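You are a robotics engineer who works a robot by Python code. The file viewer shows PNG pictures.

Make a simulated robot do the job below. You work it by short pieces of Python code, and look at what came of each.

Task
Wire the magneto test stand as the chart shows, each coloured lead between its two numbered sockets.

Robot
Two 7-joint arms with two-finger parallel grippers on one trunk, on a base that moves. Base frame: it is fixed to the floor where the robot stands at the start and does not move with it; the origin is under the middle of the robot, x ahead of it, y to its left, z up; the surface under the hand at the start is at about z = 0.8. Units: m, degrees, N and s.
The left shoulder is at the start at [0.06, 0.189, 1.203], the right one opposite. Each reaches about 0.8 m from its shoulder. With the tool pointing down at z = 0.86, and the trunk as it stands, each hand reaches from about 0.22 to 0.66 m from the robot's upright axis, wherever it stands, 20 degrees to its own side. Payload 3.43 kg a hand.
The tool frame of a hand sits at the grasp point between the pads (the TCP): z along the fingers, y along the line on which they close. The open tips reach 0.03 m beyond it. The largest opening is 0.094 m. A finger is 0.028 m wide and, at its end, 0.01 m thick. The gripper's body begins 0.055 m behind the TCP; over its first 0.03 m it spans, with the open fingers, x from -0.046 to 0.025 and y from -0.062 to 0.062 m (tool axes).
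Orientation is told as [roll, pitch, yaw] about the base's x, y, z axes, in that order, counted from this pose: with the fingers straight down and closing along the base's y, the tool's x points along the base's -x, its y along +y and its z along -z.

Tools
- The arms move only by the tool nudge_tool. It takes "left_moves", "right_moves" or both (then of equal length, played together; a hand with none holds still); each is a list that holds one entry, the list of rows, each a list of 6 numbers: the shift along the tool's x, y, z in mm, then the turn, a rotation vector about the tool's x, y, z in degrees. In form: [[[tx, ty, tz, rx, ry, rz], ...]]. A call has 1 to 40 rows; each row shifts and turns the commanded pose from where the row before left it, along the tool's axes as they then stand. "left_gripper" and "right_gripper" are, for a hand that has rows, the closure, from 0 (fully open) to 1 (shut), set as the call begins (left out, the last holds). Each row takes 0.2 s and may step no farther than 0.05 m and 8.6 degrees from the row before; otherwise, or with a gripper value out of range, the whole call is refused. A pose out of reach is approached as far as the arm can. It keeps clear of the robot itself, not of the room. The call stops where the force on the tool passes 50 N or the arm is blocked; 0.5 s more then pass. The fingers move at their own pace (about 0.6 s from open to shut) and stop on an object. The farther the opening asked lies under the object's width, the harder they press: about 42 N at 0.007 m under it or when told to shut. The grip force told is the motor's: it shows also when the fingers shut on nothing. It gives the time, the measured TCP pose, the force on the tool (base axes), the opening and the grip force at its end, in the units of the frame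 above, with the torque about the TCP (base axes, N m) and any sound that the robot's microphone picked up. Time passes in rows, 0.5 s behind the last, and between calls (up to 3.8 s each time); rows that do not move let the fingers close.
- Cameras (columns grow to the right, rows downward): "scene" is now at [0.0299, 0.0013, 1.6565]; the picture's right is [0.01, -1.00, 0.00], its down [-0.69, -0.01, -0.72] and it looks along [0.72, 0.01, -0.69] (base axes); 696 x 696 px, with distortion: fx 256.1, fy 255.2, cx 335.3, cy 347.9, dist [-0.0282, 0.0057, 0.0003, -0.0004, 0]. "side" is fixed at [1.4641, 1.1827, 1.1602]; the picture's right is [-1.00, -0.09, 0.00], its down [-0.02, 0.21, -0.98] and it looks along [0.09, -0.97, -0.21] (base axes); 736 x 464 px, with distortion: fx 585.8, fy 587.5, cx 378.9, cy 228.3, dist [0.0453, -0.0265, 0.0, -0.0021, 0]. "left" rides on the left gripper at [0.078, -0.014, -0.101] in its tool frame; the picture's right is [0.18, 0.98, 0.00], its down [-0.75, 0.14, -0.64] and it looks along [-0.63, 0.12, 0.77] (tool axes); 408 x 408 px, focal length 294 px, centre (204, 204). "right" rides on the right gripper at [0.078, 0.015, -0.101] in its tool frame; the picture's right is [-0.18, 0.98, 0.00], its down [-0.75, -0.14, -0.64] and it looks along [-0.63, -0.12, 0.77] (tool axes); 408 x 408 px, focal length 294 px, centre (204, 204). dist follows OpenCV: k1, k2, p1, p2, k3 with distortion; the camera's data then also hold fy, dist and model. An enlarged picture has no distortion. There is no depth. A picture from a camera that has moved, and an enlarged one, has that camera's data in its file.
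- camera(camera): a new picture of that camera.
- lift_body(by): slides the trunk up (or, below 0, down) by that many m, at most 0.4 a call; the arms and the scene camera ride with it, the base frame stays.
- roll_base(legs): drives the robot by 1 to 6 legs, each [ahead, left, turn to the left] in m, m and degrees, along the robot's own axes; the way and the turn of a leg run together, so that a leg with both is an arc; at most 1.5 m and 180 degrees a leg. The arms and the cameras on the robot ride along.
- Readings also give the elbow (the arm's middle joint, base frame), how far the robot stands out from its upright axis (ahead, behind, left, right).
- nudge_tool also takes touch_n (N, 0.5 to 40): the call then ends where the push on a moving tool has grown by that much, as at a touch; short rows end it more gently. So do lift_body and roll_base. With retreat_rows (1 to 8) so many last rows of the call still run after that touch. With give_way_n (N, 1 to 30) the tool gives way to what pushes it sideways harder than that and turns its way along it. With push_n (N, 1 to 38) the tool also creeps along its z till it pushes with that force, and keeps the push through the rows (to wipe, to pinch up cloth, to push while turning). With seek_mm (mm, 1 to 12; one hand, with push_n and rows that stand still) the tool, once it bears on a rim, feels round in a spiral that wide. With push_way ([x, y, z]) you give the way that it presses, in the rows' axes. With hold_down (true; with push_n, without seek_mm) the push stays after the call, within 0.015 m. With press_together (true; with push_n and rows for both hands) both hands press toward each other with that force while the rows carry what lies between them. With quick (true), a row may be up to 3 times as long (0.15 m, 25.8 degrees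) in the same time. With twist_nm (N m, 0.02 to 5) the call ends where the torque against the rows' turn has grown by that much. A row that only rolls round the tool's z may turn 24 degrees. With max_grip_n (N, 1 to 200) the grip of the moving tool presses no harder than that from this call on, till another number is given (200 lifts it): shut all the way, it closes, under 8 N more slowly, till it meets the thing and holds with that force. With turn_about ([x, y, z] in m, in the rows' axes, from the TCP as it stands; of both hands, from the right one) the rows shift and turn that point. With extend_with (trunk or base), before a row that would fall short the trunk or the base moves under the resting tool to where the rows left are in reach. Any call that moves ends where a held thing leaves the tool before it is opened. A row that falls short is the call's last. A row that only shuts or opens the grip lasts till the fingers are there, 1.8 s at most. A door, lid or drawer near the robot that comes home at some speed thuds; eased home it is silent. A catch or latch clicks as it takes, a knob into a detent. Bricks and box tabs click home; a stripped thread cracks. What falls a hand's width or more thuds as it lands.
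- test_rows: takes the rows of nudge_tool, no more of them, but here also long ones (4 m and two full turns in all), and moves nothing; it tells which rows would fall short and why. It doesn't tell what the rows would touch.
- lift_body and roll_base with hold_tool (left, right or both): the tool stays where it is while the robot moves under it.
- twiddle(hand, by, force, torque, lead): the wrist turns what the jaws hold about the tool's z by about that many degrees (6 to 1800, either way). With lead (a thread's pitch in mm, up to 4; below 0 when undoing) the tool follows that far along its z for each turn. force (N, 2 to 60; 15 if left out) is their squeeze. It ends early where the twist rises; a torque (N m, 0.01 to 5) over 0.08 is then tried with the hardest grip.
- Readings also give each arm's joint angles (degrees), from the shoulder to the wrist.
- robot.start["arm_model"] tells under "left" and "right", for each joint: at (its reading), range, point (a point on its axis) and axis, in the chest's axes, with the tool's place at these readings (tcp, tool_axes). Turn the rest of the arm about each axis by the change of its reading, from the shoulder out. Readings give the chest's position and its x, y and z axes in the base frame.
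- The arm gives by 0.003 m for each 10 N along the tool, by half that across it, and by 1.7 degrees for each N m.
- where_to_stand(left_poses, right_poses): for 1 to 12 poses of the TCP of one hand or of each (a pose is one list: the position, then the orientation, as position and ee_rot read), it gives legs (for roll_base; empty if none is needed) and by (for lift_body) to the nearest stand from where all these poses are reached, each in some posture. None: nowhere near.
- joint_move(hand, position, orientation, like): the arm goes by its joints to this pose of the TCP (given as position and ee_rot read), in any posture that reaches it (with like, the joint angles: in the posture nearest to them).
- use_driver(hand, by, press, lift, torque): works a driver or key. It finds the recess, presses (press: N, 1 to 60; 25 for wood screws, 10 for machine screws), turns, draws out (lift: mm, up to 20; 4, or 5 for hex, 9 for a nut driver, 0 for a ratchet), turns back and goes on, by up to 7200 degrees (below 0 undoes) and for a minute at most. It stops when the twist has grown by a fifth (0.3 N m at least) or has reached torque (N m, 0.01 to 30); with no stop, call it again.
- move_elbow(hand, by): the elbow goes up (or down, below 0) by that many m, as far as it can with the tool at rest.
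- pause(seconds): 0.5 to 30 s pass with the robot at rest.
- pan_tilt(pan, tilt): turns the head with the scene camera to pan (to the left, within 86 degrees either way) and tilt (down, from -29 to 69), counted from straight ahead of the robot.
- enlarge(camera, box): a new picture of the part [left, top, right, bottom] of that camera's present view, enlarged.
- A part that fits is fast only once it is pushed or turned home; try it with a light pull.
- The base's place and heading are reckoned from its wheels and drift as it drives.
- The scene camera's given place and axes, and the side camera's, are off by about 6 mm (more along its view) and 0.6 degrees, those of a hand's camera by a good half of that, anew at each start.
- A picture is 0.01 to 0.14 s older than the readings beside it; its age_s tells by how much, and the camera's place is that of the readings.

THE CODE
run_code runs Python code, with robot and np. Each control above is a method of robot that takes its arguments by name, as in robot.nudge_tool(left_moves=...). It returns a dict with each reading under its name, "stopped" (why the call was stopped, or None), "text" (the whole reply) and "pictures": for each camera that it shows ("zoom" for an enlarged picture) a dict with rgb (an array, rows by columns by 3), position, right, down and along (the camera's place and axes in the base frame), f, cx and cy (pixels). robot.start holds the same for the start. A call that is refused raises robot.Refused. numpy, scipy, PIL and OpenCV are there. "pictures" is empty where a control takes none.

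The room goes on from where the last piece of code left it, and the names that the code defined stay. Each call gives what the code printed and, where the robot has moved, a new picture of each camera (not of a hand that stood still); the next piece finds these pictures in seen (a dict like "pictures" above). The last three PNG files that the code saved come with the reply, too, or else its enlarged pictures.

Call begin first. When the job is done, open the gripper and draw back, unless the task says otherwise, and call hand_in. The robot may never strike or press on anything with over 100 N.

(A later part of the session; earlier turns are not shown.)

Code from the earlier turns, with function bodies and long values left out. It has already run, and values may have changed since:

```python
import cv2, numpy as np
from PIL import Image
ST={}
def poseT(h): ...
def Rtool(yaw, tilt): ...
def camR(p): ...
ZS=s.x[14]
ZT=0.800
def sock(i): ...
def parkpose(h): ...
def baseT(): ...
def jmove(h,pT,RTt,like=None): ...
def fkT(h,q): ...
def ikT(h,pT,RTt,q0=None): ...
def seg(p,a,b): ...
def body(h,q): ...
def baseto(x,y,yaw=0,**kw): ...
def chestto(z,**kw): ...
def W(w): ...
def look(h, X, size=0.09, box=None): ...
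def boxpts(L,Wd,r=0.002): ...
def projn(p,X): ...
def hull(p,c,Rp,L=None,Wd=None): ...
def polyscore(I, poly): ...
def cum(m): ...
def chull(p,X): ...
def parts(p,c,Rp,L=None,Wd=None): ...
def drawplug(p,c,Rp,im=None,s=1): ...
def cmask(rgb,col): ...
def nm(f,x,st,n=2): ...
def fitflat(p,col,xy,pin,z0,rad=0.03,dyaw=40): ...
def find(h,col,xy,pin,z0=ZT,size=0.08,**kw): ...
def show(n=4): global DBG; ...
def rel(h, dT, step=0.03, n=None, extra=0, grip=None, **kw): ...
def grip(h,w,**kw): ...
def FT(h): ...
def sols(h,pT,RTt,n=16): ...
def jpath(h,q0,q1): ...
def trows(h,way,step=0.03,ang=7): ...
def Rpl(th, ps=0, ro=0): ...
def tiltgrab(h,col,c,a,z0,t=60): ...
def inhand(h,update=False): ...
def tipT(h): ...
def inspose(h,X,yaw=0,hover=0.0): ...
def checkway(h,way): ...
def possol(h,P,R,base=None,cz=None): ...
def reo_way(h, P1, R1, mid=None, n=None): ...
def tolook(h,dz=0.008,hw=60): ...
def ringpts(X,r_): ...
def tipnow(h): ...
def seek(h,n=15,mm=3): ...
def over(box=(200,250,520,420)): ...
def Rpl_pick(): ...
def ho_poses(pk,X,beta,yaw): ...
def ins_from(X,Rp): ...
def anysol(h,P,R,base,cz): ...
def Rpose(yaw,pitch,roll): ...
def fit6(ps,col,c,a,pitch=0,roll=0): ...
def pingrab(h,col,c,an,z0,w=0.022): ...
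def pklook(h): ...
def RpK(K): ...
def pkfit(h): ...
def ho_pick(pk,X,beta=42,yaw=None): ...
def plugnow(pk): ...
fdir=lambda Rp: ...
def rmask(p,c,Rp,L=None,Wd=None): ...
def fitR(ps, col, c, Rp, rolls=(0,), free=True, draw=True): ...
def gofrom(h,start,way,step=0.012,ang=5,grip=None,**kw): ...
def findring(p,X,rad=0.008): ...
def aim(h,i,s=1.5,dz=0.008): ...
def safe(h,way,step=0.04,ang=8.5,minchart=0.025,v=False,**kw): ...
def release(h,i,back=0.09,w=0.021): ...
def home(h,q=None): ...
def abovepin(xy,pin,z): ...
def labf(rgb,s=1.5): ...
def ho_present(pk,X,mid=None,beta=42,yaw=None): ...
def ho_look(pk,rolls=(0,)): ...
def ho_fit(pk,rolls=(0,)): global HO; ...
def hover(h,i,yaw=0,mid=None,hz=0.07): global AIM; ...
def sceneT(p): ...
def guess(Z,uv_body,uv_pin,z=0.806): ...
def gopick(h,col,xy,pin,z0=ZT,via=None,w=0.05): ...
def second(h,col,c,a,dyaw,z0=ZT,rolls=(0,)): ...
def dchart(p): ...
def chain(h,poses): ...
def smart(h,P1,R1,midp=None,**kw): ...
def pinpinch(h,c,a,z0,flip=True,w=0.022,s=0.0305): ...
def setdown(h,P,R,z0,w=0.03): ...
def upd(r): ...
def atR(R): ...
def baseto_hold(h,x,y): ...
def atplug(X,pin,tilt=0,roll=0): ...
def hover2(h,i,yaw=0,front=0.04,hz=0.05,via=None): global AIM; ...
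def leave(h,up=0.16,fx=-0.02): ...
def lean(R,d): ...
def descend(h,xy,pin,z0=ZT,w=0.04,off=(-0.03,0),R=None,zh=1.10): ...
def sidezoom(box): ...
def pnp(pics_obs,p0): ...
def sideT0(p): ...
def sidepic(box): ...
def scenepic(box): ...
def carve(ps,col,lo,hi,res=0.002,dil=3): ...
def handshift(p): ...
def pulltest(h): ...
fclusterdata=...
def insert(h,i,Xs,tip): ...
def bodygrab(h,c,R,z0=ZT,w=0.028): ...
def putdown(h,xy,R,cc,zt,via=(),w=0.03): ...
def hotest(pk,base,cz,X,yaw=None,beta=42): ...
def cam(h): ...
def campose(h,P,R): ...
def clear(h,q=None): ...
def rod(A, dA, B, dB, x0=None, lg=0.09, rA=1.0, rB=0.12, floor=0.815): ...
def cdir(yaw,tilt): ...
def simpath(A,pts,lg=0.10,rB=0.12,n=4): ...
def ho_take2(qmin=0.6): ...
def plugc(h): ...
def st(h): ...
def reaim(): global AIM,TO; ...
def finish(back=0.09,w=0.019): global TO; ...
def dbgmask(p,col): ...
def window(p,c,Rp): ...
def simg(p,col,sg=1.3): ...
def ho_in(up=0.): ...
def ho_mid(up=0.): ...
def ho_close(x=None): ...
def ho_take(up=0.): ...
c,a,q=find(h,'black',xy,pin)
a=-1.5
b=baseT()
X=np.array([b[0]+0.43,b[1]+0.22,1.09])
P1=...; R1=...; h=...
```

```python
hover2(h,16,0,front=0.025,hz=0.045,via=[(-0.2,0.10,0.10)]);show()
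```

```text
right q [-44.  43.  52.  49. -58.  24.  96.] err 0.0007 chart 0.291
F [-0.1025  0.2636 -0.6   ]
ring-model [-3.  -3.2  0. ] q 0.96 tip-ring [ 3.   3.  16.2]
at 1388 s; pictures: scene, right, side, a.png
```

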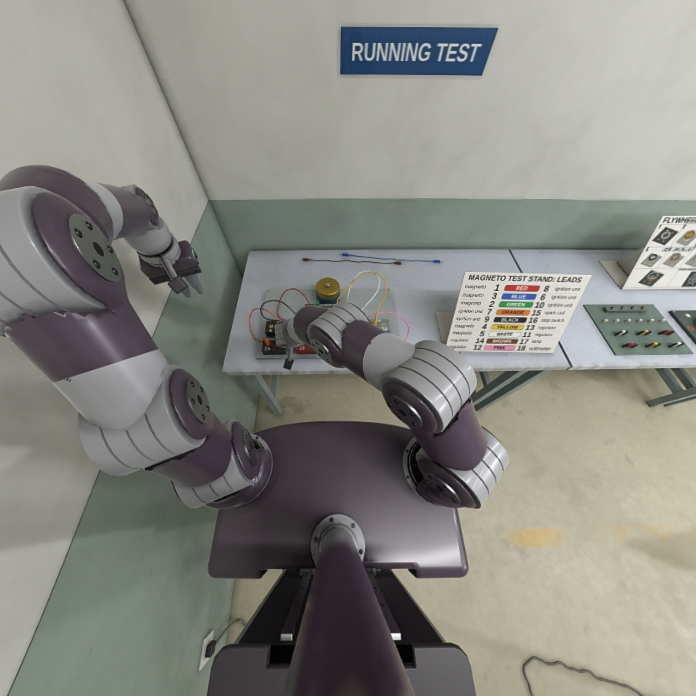

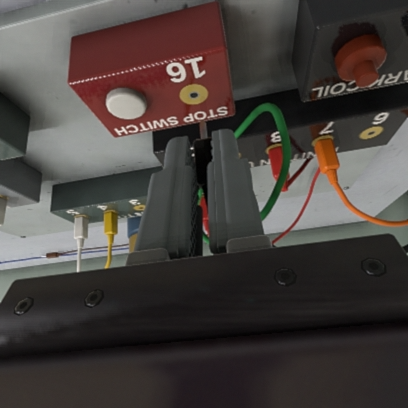

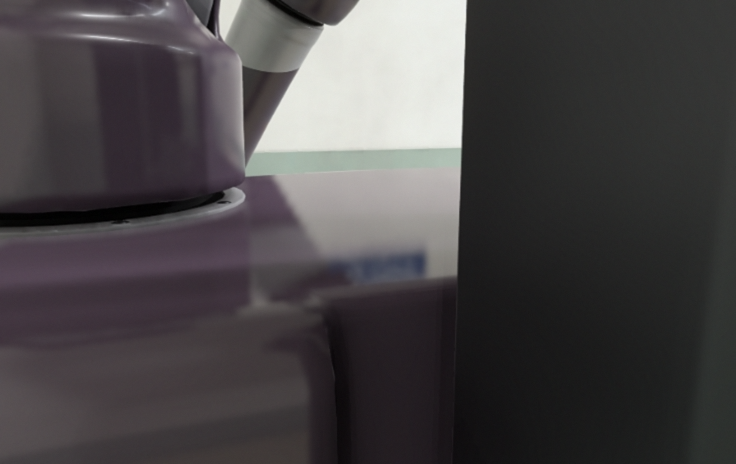

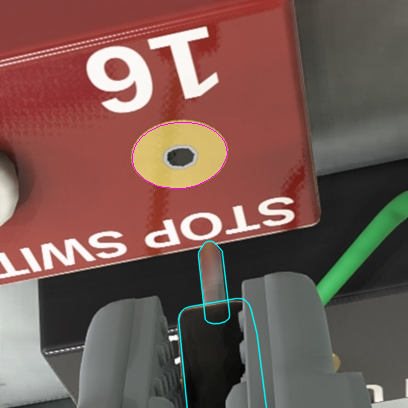

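```python
try: finish(w=0.018);cam(h)
finally: show()
r=rel(h,[-0.04,0,0.05],step=0.01,touch_n=3);assert not r['stopped']
P,R=poseT(h)
safe(h,chain(h,[(P+[-0.01,-0.12,0.1],Rtool(0,-25)),(P+[0.02,-0.32,0.2],Rtool(-10,-20))]),v=True)
home(h)
baseto(-0.55,-0.27);chestto(1.40)
Image.fromarray(sidezoom((10,190,310,410))).save('b.png')
Z=over((190,280,420,410));Image.fromarray(Z['rgb']).save('c.png')
```

```text
ring-model [-0. -0.  0.] q 0.96 tip-ring [ 3.   3.  16.3]
ring-model [-0.2 -0.   0. ] q 0.91 tip-ring [0.9 1.  4. ]
seek: heard snap depth -15.4 went [-1.7 -0.  -6.5] tip-ring [ -0.9   0.2 -14.4]  it sank and bears again, or is held fro [-1.7245 -0.4428  3.    ]
press [-2.9 -3.8 16. ] dz 0.0 None None
done 16 black [-50.  23.  68.  54. -64.  27. 106.]
right q [ -1. -11.  26. 112.  -6.  34.  16.] err 0.0034 chart 0.33
home right [15.  5. 20. 95.  0. 48. -1.] [-0.2087 -0.3252  1.2213]
at 1415 s; pictures: scene, right, left, side, a.png, b.png, c.png
```

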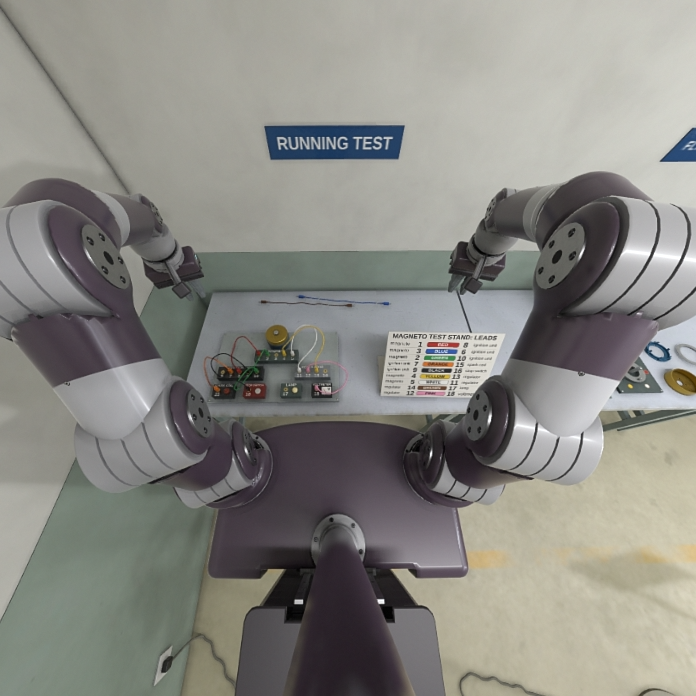

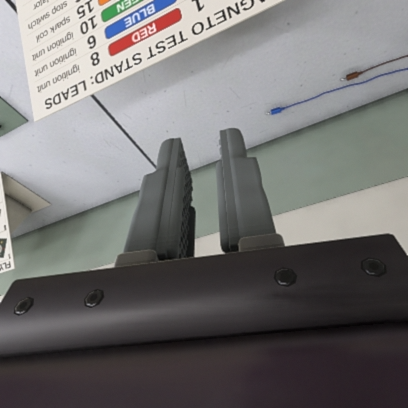

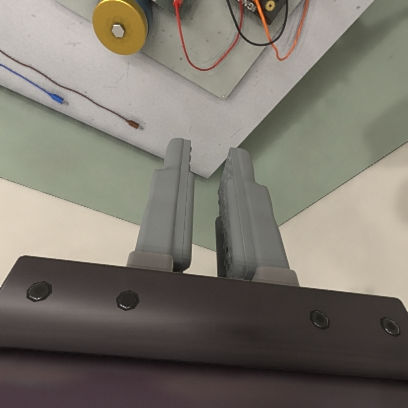

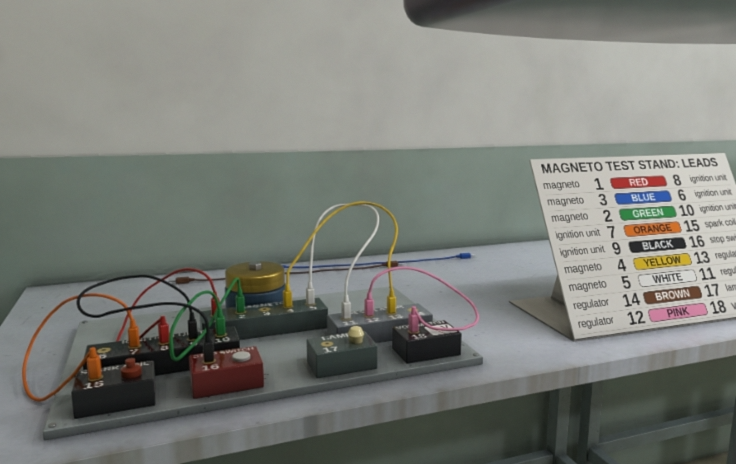

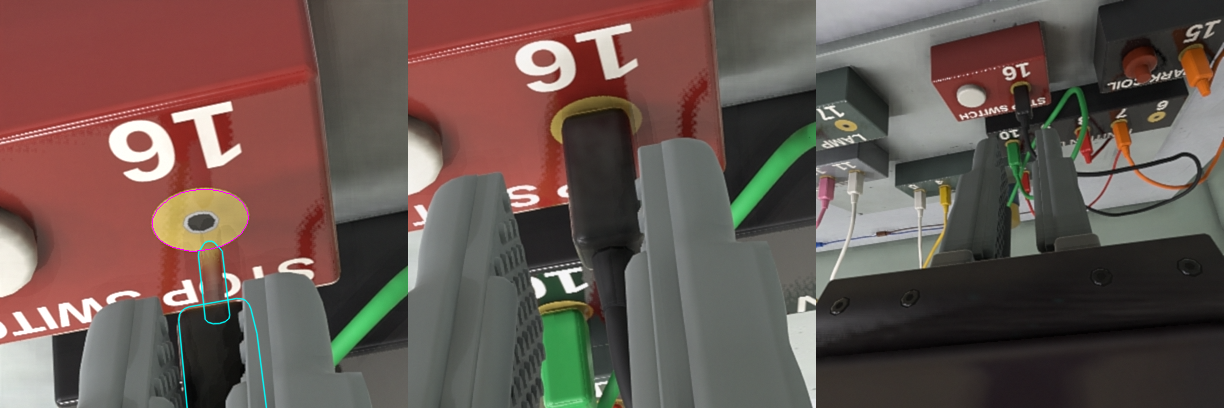

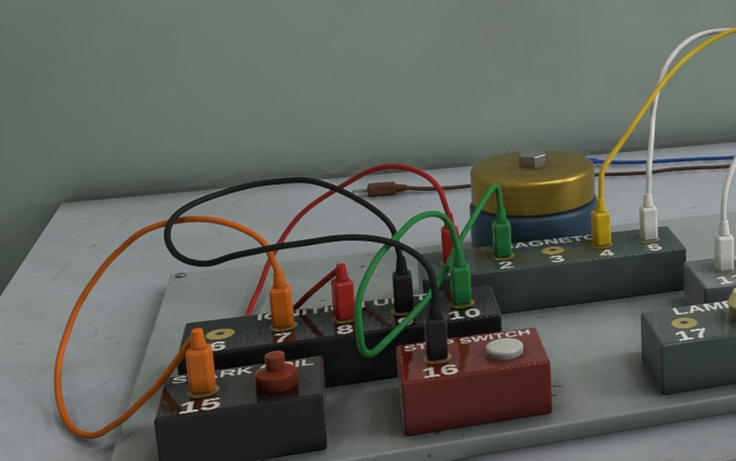

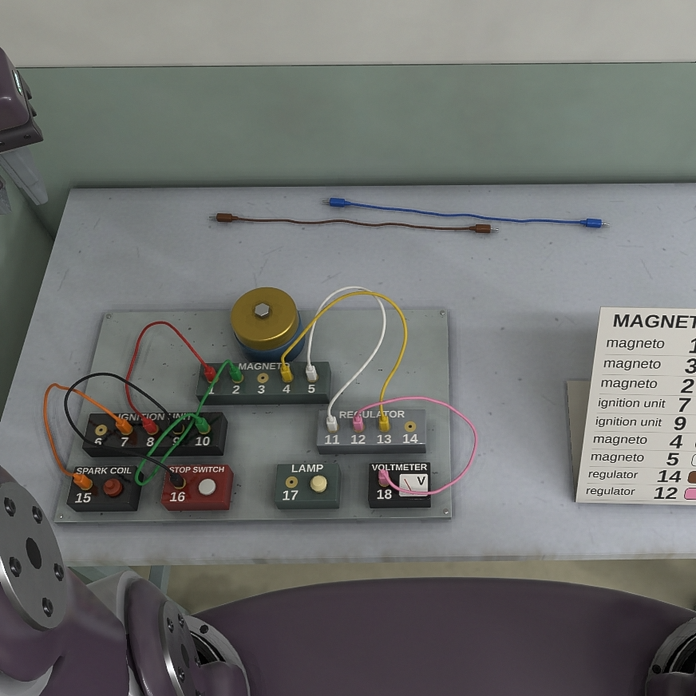

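```python
CUT=False
xy,pin=guess(Z,(483,228),(497,229));print(xy,pin)
baseto(-0.40,-0.19);chestto(1.22);baseto(-0.295,-0.19);print(baseT())
h='right';descend(h,xy,-92)
c,a,q=find(h,'brown',xy,-92);dbgmask(look(h,c,0.08),'brown');show()
```

```text
[ 0.3041 -0.3295] -95.14908823227748
[-0.3017 -0.1916  0.145 ]
right q [-2. 74. 13. 44.  0. 48. 94.] err 0.0012 chart 0.055
find brown [ 0.3069 -0.3239  0.806 ] -93.4 q 0.86
at 1428 s; pictures: scene, right, left, side, a.png
```

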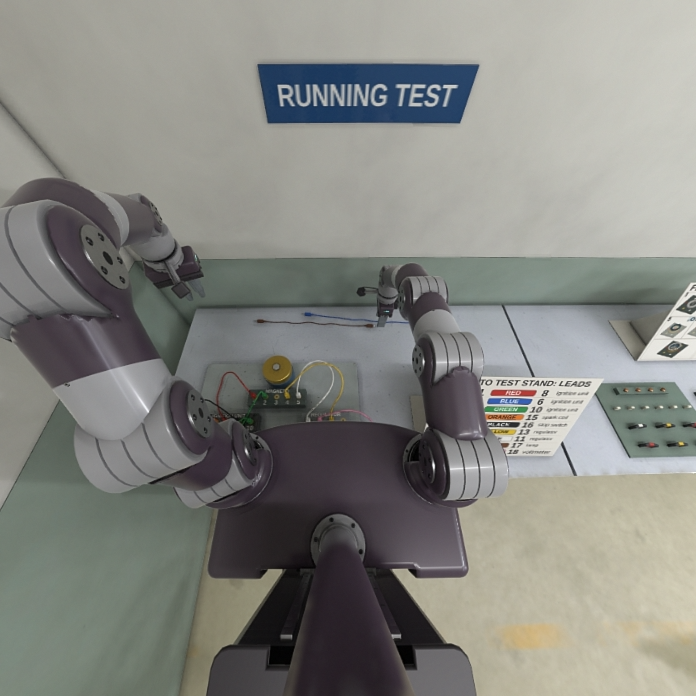

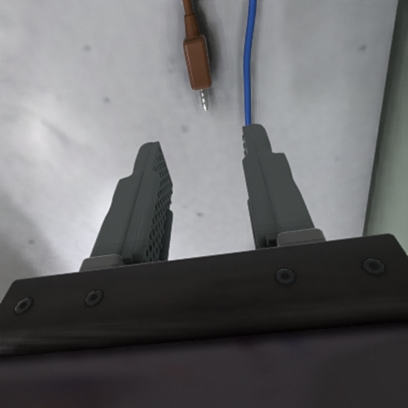

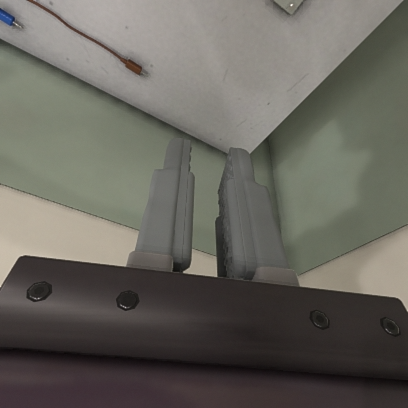

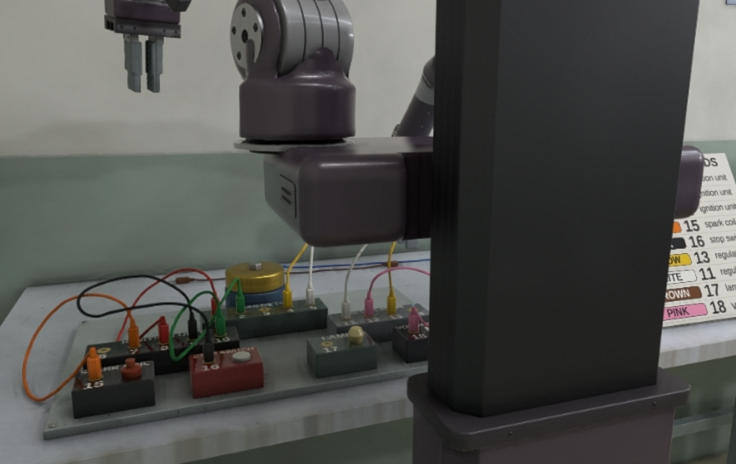

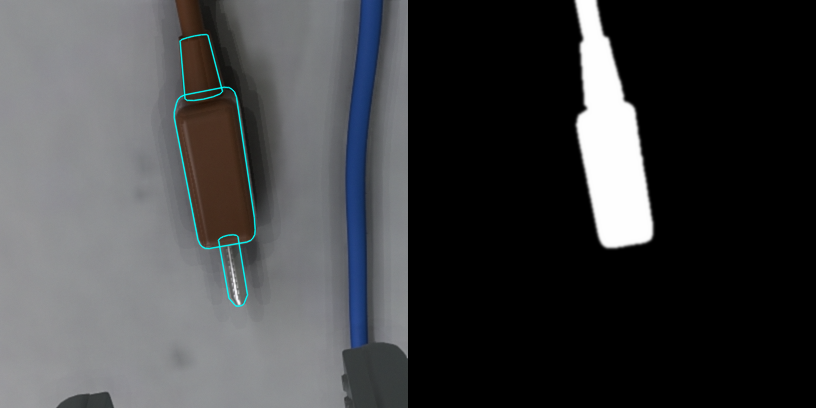

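```python
pingrab(h,'brown',c,[a,0,0],ZT,w=0.013)
assert 0.001<ST[h+'_width']<0.006
rel(h,[0,0,0.02]);cam(h)
safe(h,chain(h,[atplug([0.23,-0.40,0.83],-105)]),v=True)
baseto(-0.31,-0.44);print(baseT(),plugnow(h)[0]);cam(h)
Z=over((200,270,440,400));Image.fromarray(Z['rgb']).save('b.png');show()
```

```text
touch True dz -0.0001 [-0.0293 -0.3149  1.    ]
width 0.0019 42.1 [ 0.1135 -0.487   0.4   ]
right q [ 6. 58. 28. 65.  0. 29. 99.] err 0.0018 chart 0.07
[-0.3051 -0.4429  0.145 ] [ 0.2199 -0.6559  0.8309]
at 1438 s; pictures: scene, right, left, side, b.png, a.png
```

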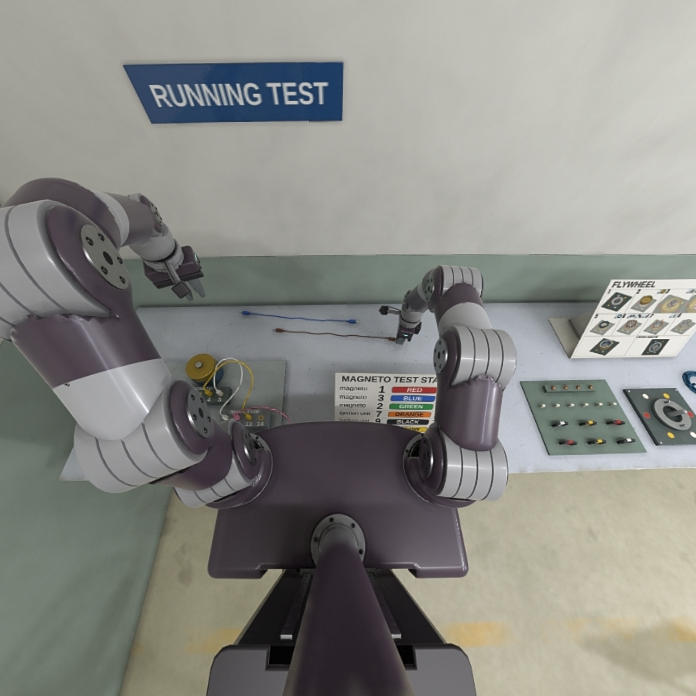

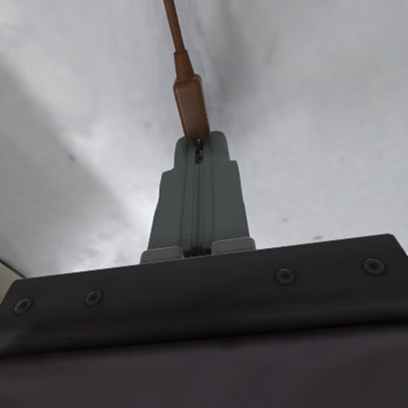

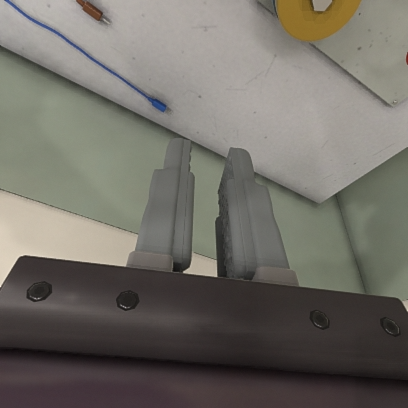

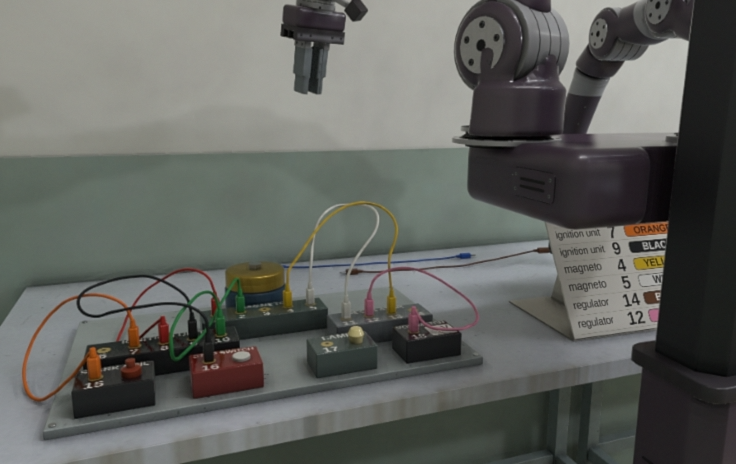

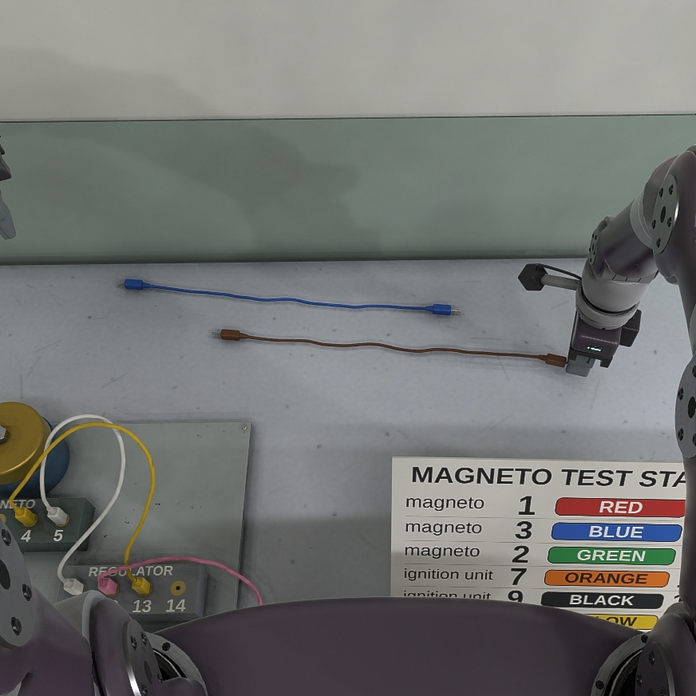

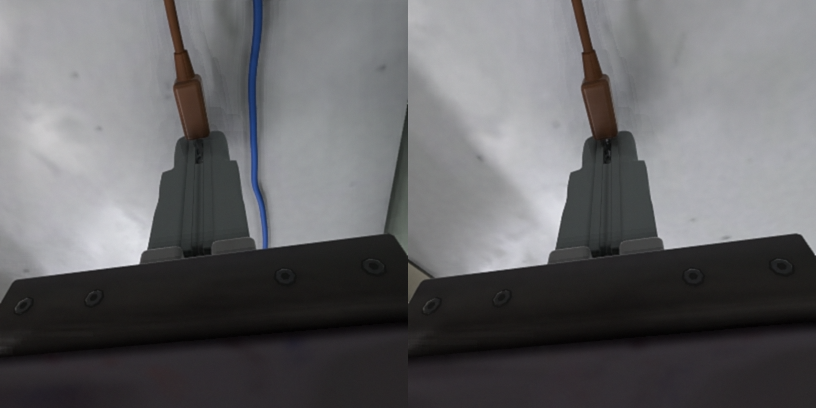

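```python
b=baseT();X=np.array([b[0]+0.51,b[1]-0.025,1.025])
P1,R1=ho_pick('right',X)
safe(h,chain(h,[atplug([0.215,-0.61,0.89],-103,8),atplug([0.21,-0.54,0.965],-104,25),(P1,R1)]),v=True)
try:
    HO_=ho_look('right');assert HO_['q']>0.85 and np.abs(HO_['x'][:3]).max()<5
    ho_in(1.5)
finally: show()
```

```text
right q [ 0. 26. 43. 78. 68. 44. 48.] err 0.0025 chart 0.125
left q [ -2.   7.  65.  82.  95.  48. -82.] err 0.0022 chart 0.083
fitR [-1.9 -0.9  1.7 -4.  -1.8 -0.7  0.4  0.4] q 0.86
between fingers (along, across, turn) [ 1.7 -0.3 -0.2] q 0.76
at 1449 s; pictures: scene, right, left, side, a.png
```

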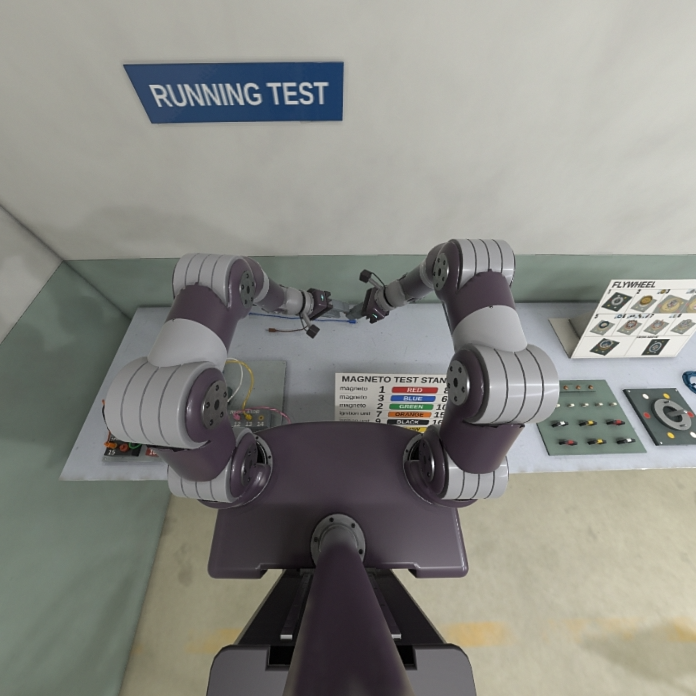

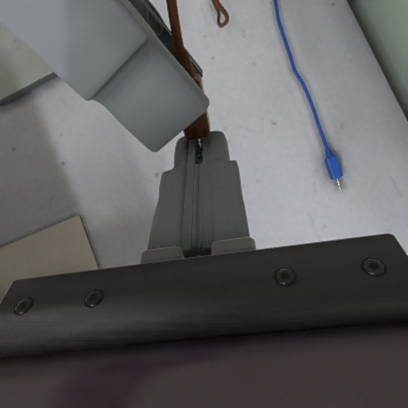

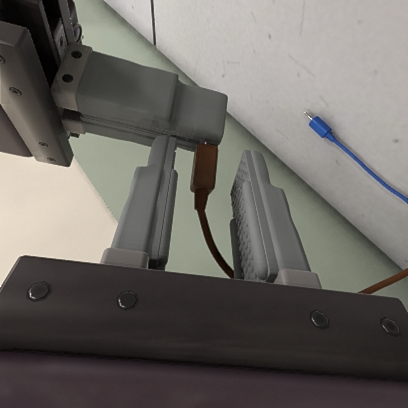

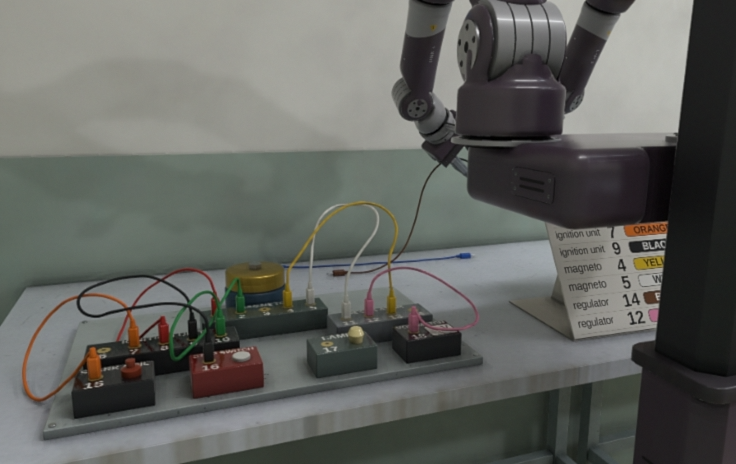

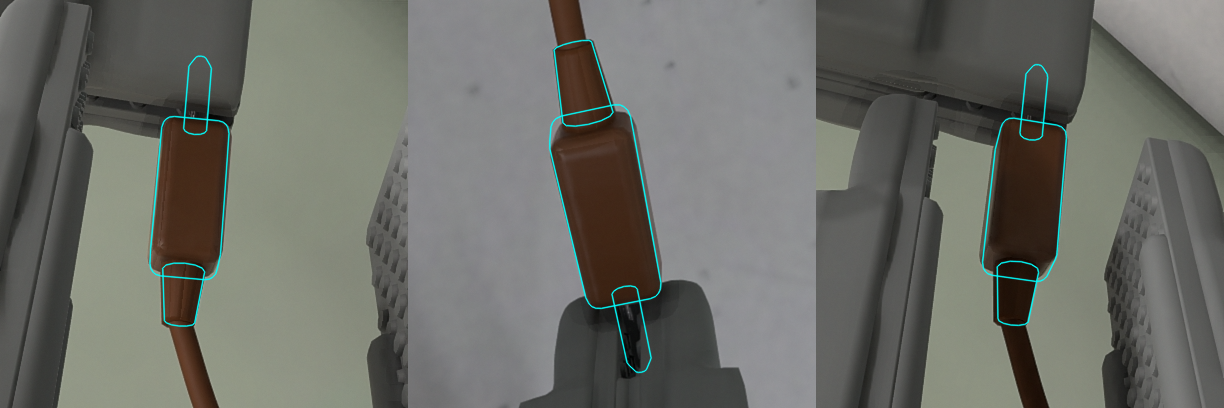

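```python
ho_close();home('right');h='left'
baseto(-0.385,-0.375);print(plugc(h),clear(h))
P1,R1=inspose(h,[0.085,-0.335,ZS],0,0.125);smart(h,P1,R1,v=True);cam(h)
baseto(-0.46,-0.34);print(tipnow(h),clear(h))
baseto_hold(h,-0.58,-0.33);cam(h)
show()
ps=sidepic((340,190,500,350));pc=scenepic((300,310,400,410))
Image.fromarray(ps['rgb']).save('b.png');Image.fromarray(pc['rgb']).save('c.png')
```

```text
width 0.0109 [-0.1354  0.9336 -0.7   ]
home right [16.  2. 24. 91.  1. 50. -1.] [ 0.1486 -0.7416  1.2306]
[ 0.1311 -0.4059  1.0237] {'chart': np.float64(0.111), 'armlow': np.float64(1.118), 'wall': np.float64(0.287)}
left q [-26.  21.  31. 112.  49. -17. -24.] err 0.0049 chart 0.049
[ 0.0086 -0.2919  0.9721] {'chart': np.float64(0.079), 'armlow': np.float64(1.156), 'wall': np.float64(0.435)}
base [-0.575  -0.3331  0.045 ] [-20.  52.  -7. 104.  99. -10. -82.]
at 1466 s; pictures: scene, right, left, side, a.png, b.png, c.png
```

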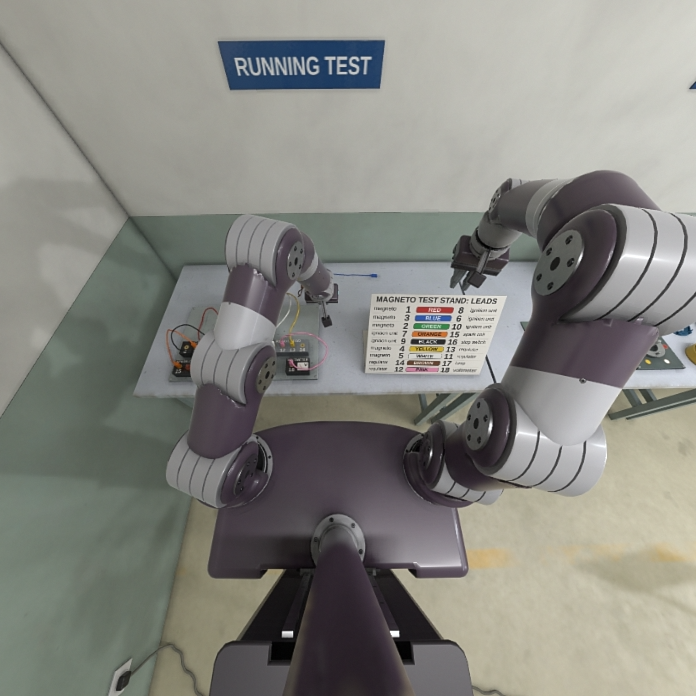

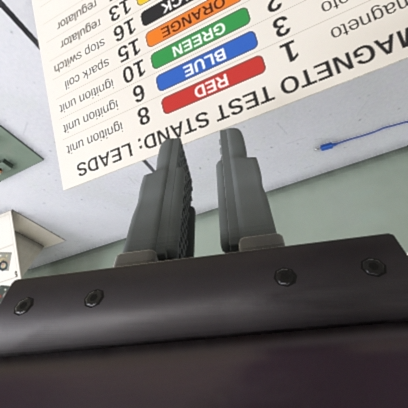

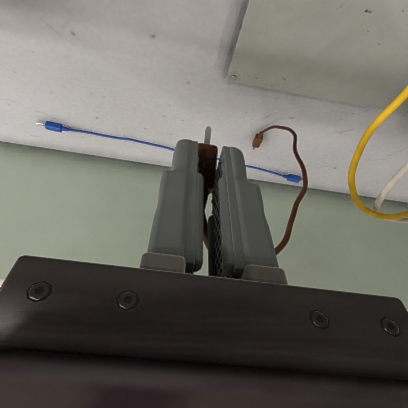

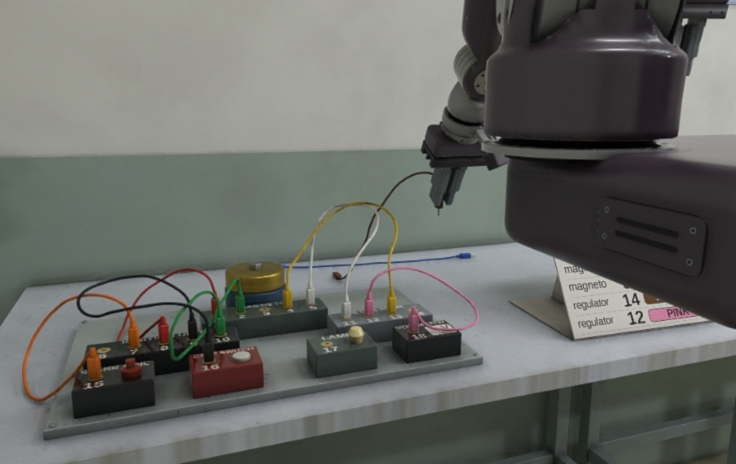

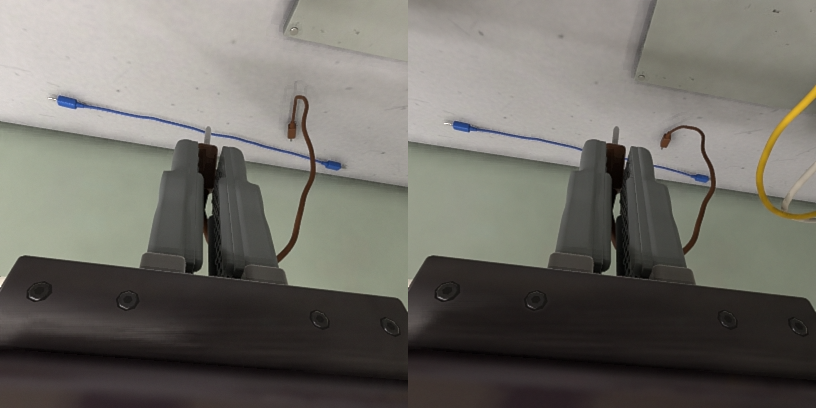

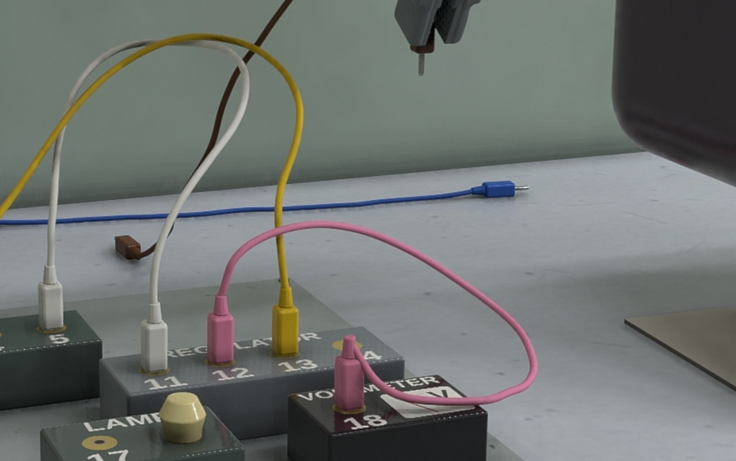

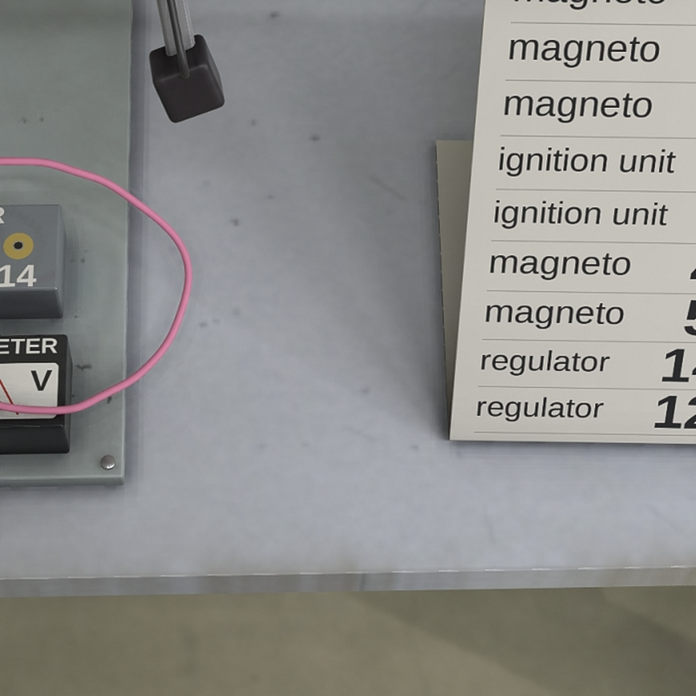

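```python
pc=scenepic((262,320,342,400))
V=np.array(carve([ps,pc],'pink',[-0.2,-0.34,0.85],[0.03,-0.14,1.0]))
for y in np.arange(-0.16,-0.33,-0.015):
    s=V[np.abs(V[:,1]-y)<0.002]
    if len(s):
        lb=fclusterdata(s,0.005,'distance') if len(s)>1 else np.array([1])
        print(round(y,3),[(np.round(s[lb==k].mean(0)[[0,2]],3).tolist(),int((lb==k).sum())) for k in set(lb)])
Image.fromarray(pc['rgb']).save('c.png')
```

```text
-0.16 [([-0.043, 0.854], 32), ([-0.127, 0.928], 69), ([-0.084, 0.91], 35)]
-0.175 [([-0.162, 0.862], 227), ([-0.081, 0.914], 21)]
-0.19 [([-0.076, 0.913], 20), ([-0.194, 0.935], 39), ([-0.172, 0.861], 35), ([-0.187, 0.862], 4)]
-0.205 [([-0.179, 0.854], 17), ([-0.072, 0.911], 17)]
-0.22 [([-0.183, 0.852], 17), ([-0.068, 0.907], 18)]
-0.235 [([-0.183, 0.851], 13), ([-0.067, 0.902], 18)]
-0.25 [([-0.067, 0.894], 17), ([-0.199, 0.889], 13), ([-0.183, 0.851], 15)]
-0.265 [([-0.069, 0.885], 20), ([-0.184, 0.871], 33), ([-0.176, 0.852], 14)]
-0.28 [([-0.165, 0.854], 33), ([-0.074, 0.875], 23)]
-0.295 [([-0.083, 0.863], 24), ([-0.142, 0.85], 1)]
-0.31 [([-0.103, 0.85], 5)]
at 1466 s; pictures: c.png
```

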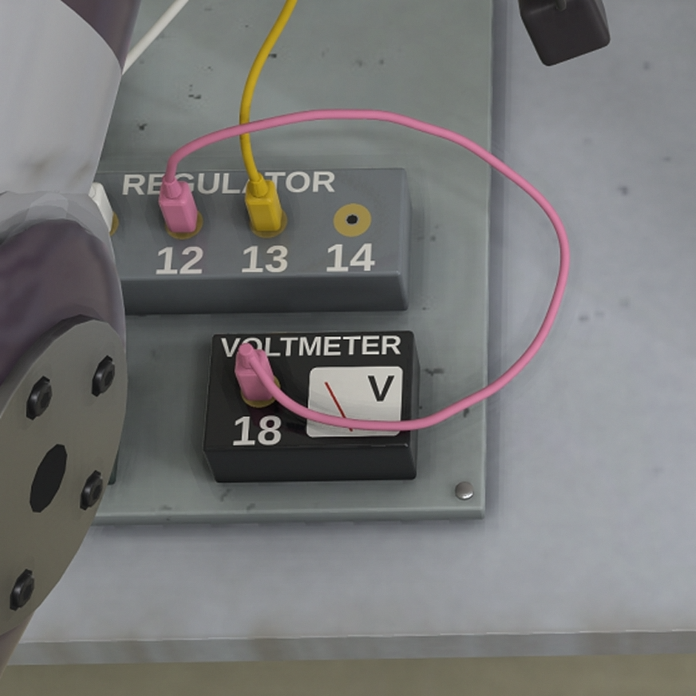

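```python
hover2(h,14,0,front=0.02,hz=0.045,via=[(-0.095,-0.26,0.11),(-0.102,-0.225,0.08)]);show()
```

```text
left q [-12.  35.  45.  93.  15. -23.  -3.] err 0.0025 chart 0.09
F [-0.941  -0.8969  0.5   ]
ring-model [1.8 3.6 0. ] q 0.96 tip-ring [-1.6 -2.  15.2]
at 1469 s; pictures: scene, left, side, a.png
```

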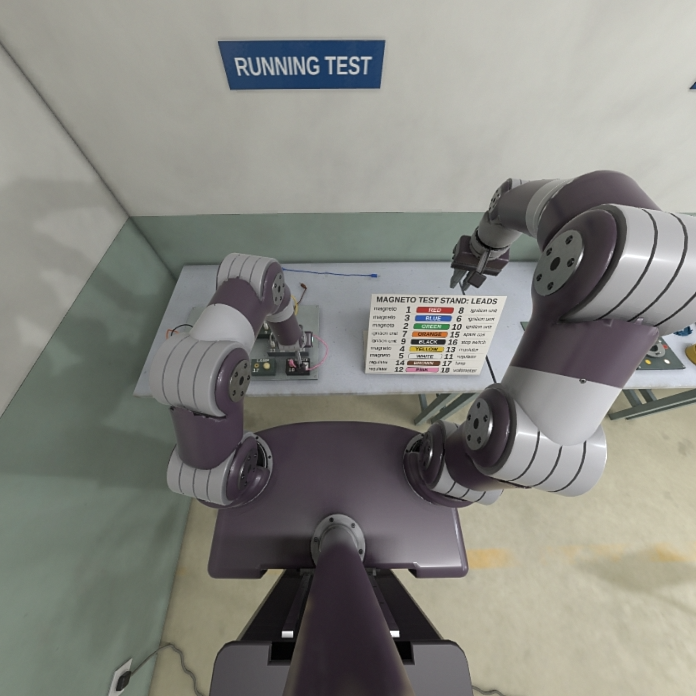

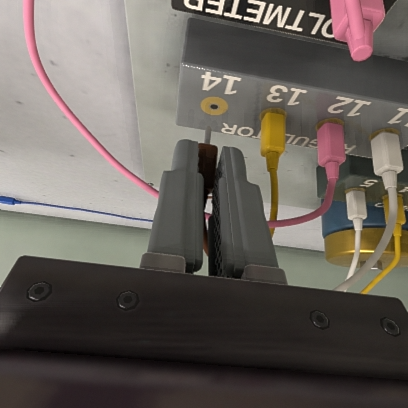

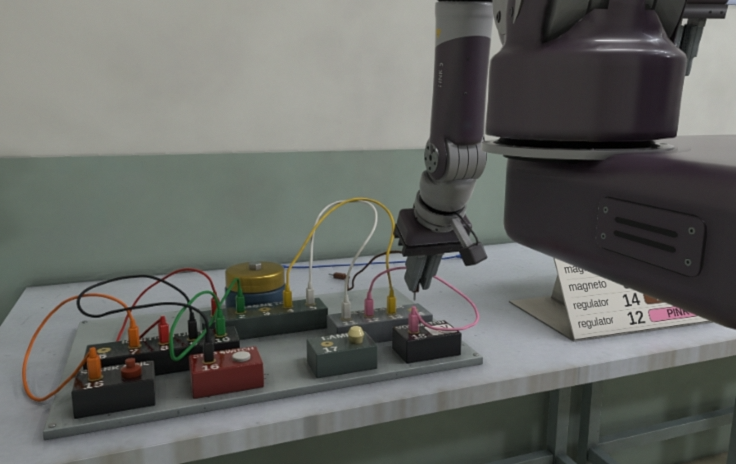

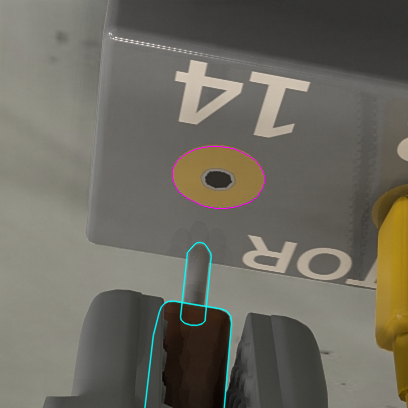

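```python
try: finish(w=0.019);cam(h)
finally: show()
leave(h)
Image.fromarray(sidezoom((325,275,447,352))).save('b.png')
Z=over((240,250,390,400));Image.fromarray(Z['rgb']).save('c.png')
```

```text
ring-model [-0. -0.  0.] q 0.96 tip-ring [-1.6 -2.  15.2]
ring-model [ 1.8 -0.8  0. ] q 0.94 tip-ring [-4.3 -0.5  6. ]
seek: heard snap depth -11.5 went [-1.3  0.  -6.2] tip-ring [ -2.8   0.5 -12.7] it sank and bears again, or is held from [-0.2708  1.8673  2.2   ]
press [-3.3  2.  16. ] dz -0.3 None None
done 14 brown [-14.  19.  48. 108.  16. -28.  -2.]
home left [ 22.  18.  -8. 110.   0.  48.  -0.] [-0.1398  0.0034  1.2073]
at 1493 s; pictures: scene, left, side, a.png, b.png, c.png
```

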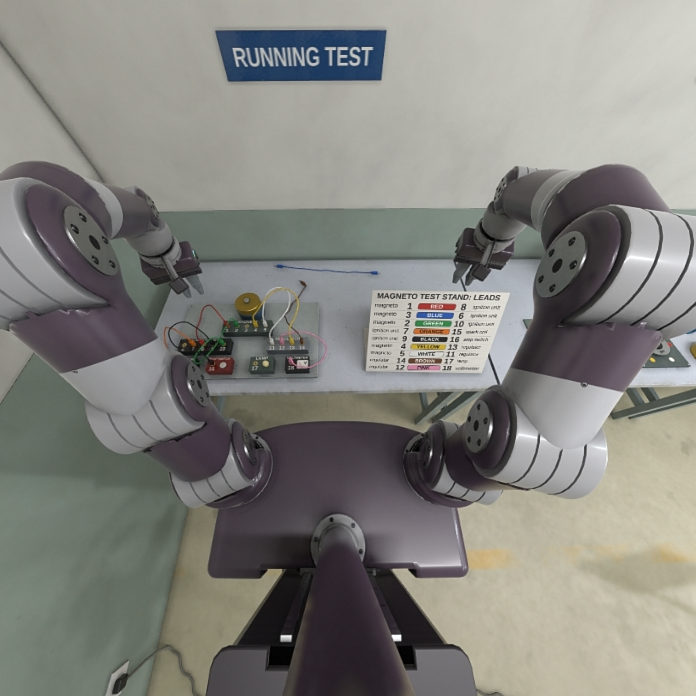

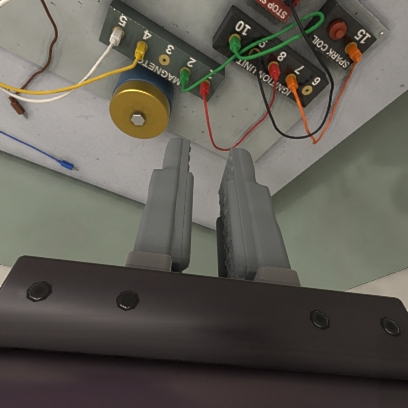

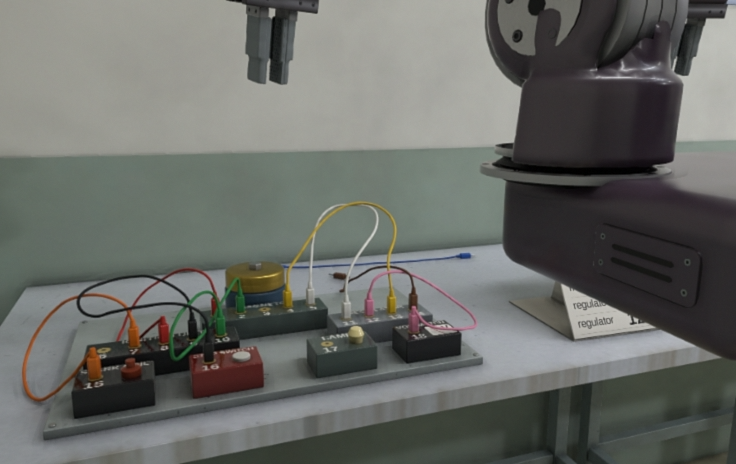

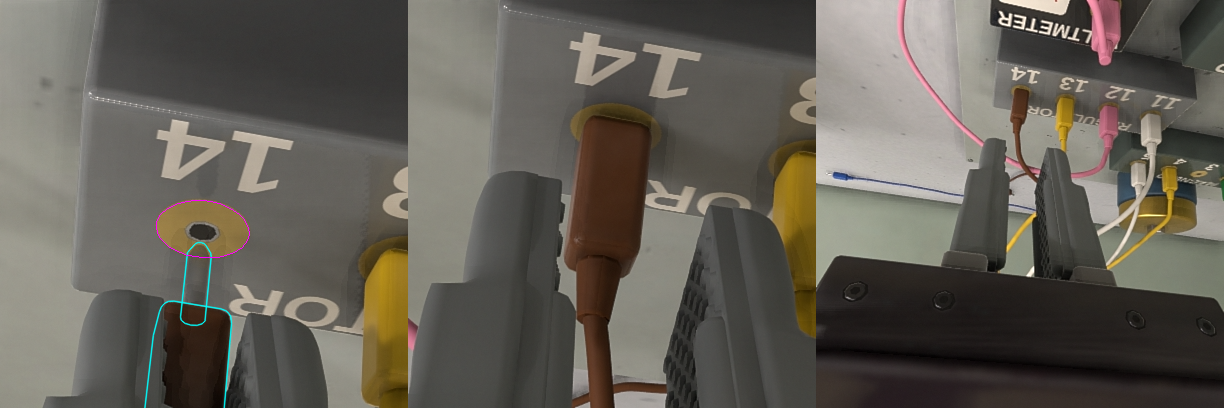

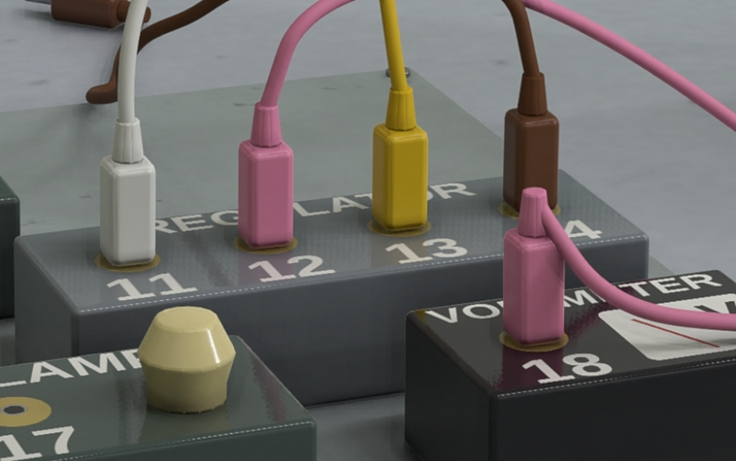

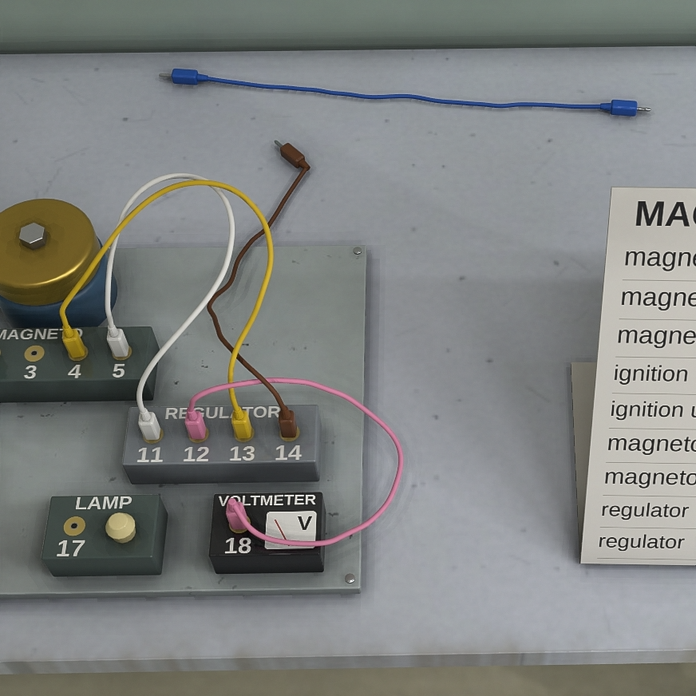

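```python
Image.fromarray(sidezoom((365,250,445,310))).save('b.png')
Image.fromarray(over((275,318,315,358))['rgb']).save('c.png')
```

```text
at 1493 s; pictures: b.png, c.png
```

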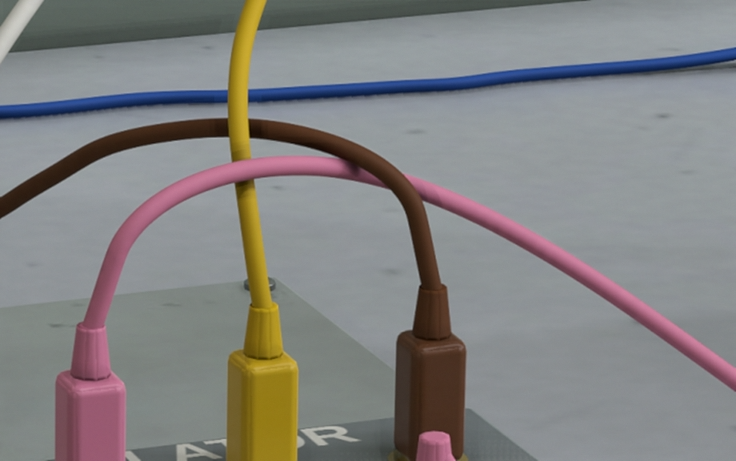

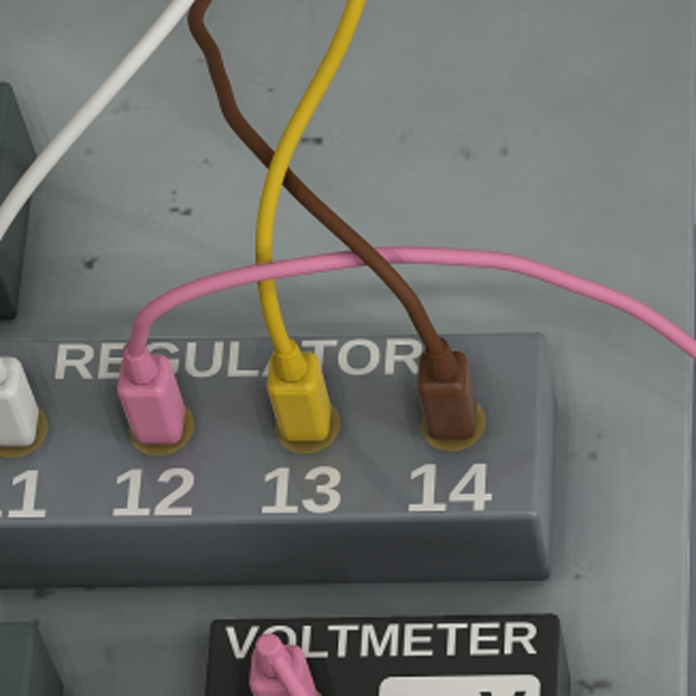

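```python
xy,pin=guess(Z,(292,154),(276,141));print(xy,pin)
baseto(-0.42,-0.42);baseto(-0.305,-0.42);print(baseT(),ST['chest position'][2]);h='left'
descend(h,xy,pin,off=(0,0))
c,a,q=find(h,'brown',xy,pin);show()
```

```text
[ 0.251  -0.1952] 44.08428179654449
[-0.3052 -0.4203  0.245 ] 1.2126
left q [ 6. 75.  0. 66. -0. 39. 38.] err 0.0044 chart 0.099
find brown [ 0.255  -0.1903  0.806 ] 43.8 q 0.5
at 1501 s; pictures: scene, right, left, side, a.png
```

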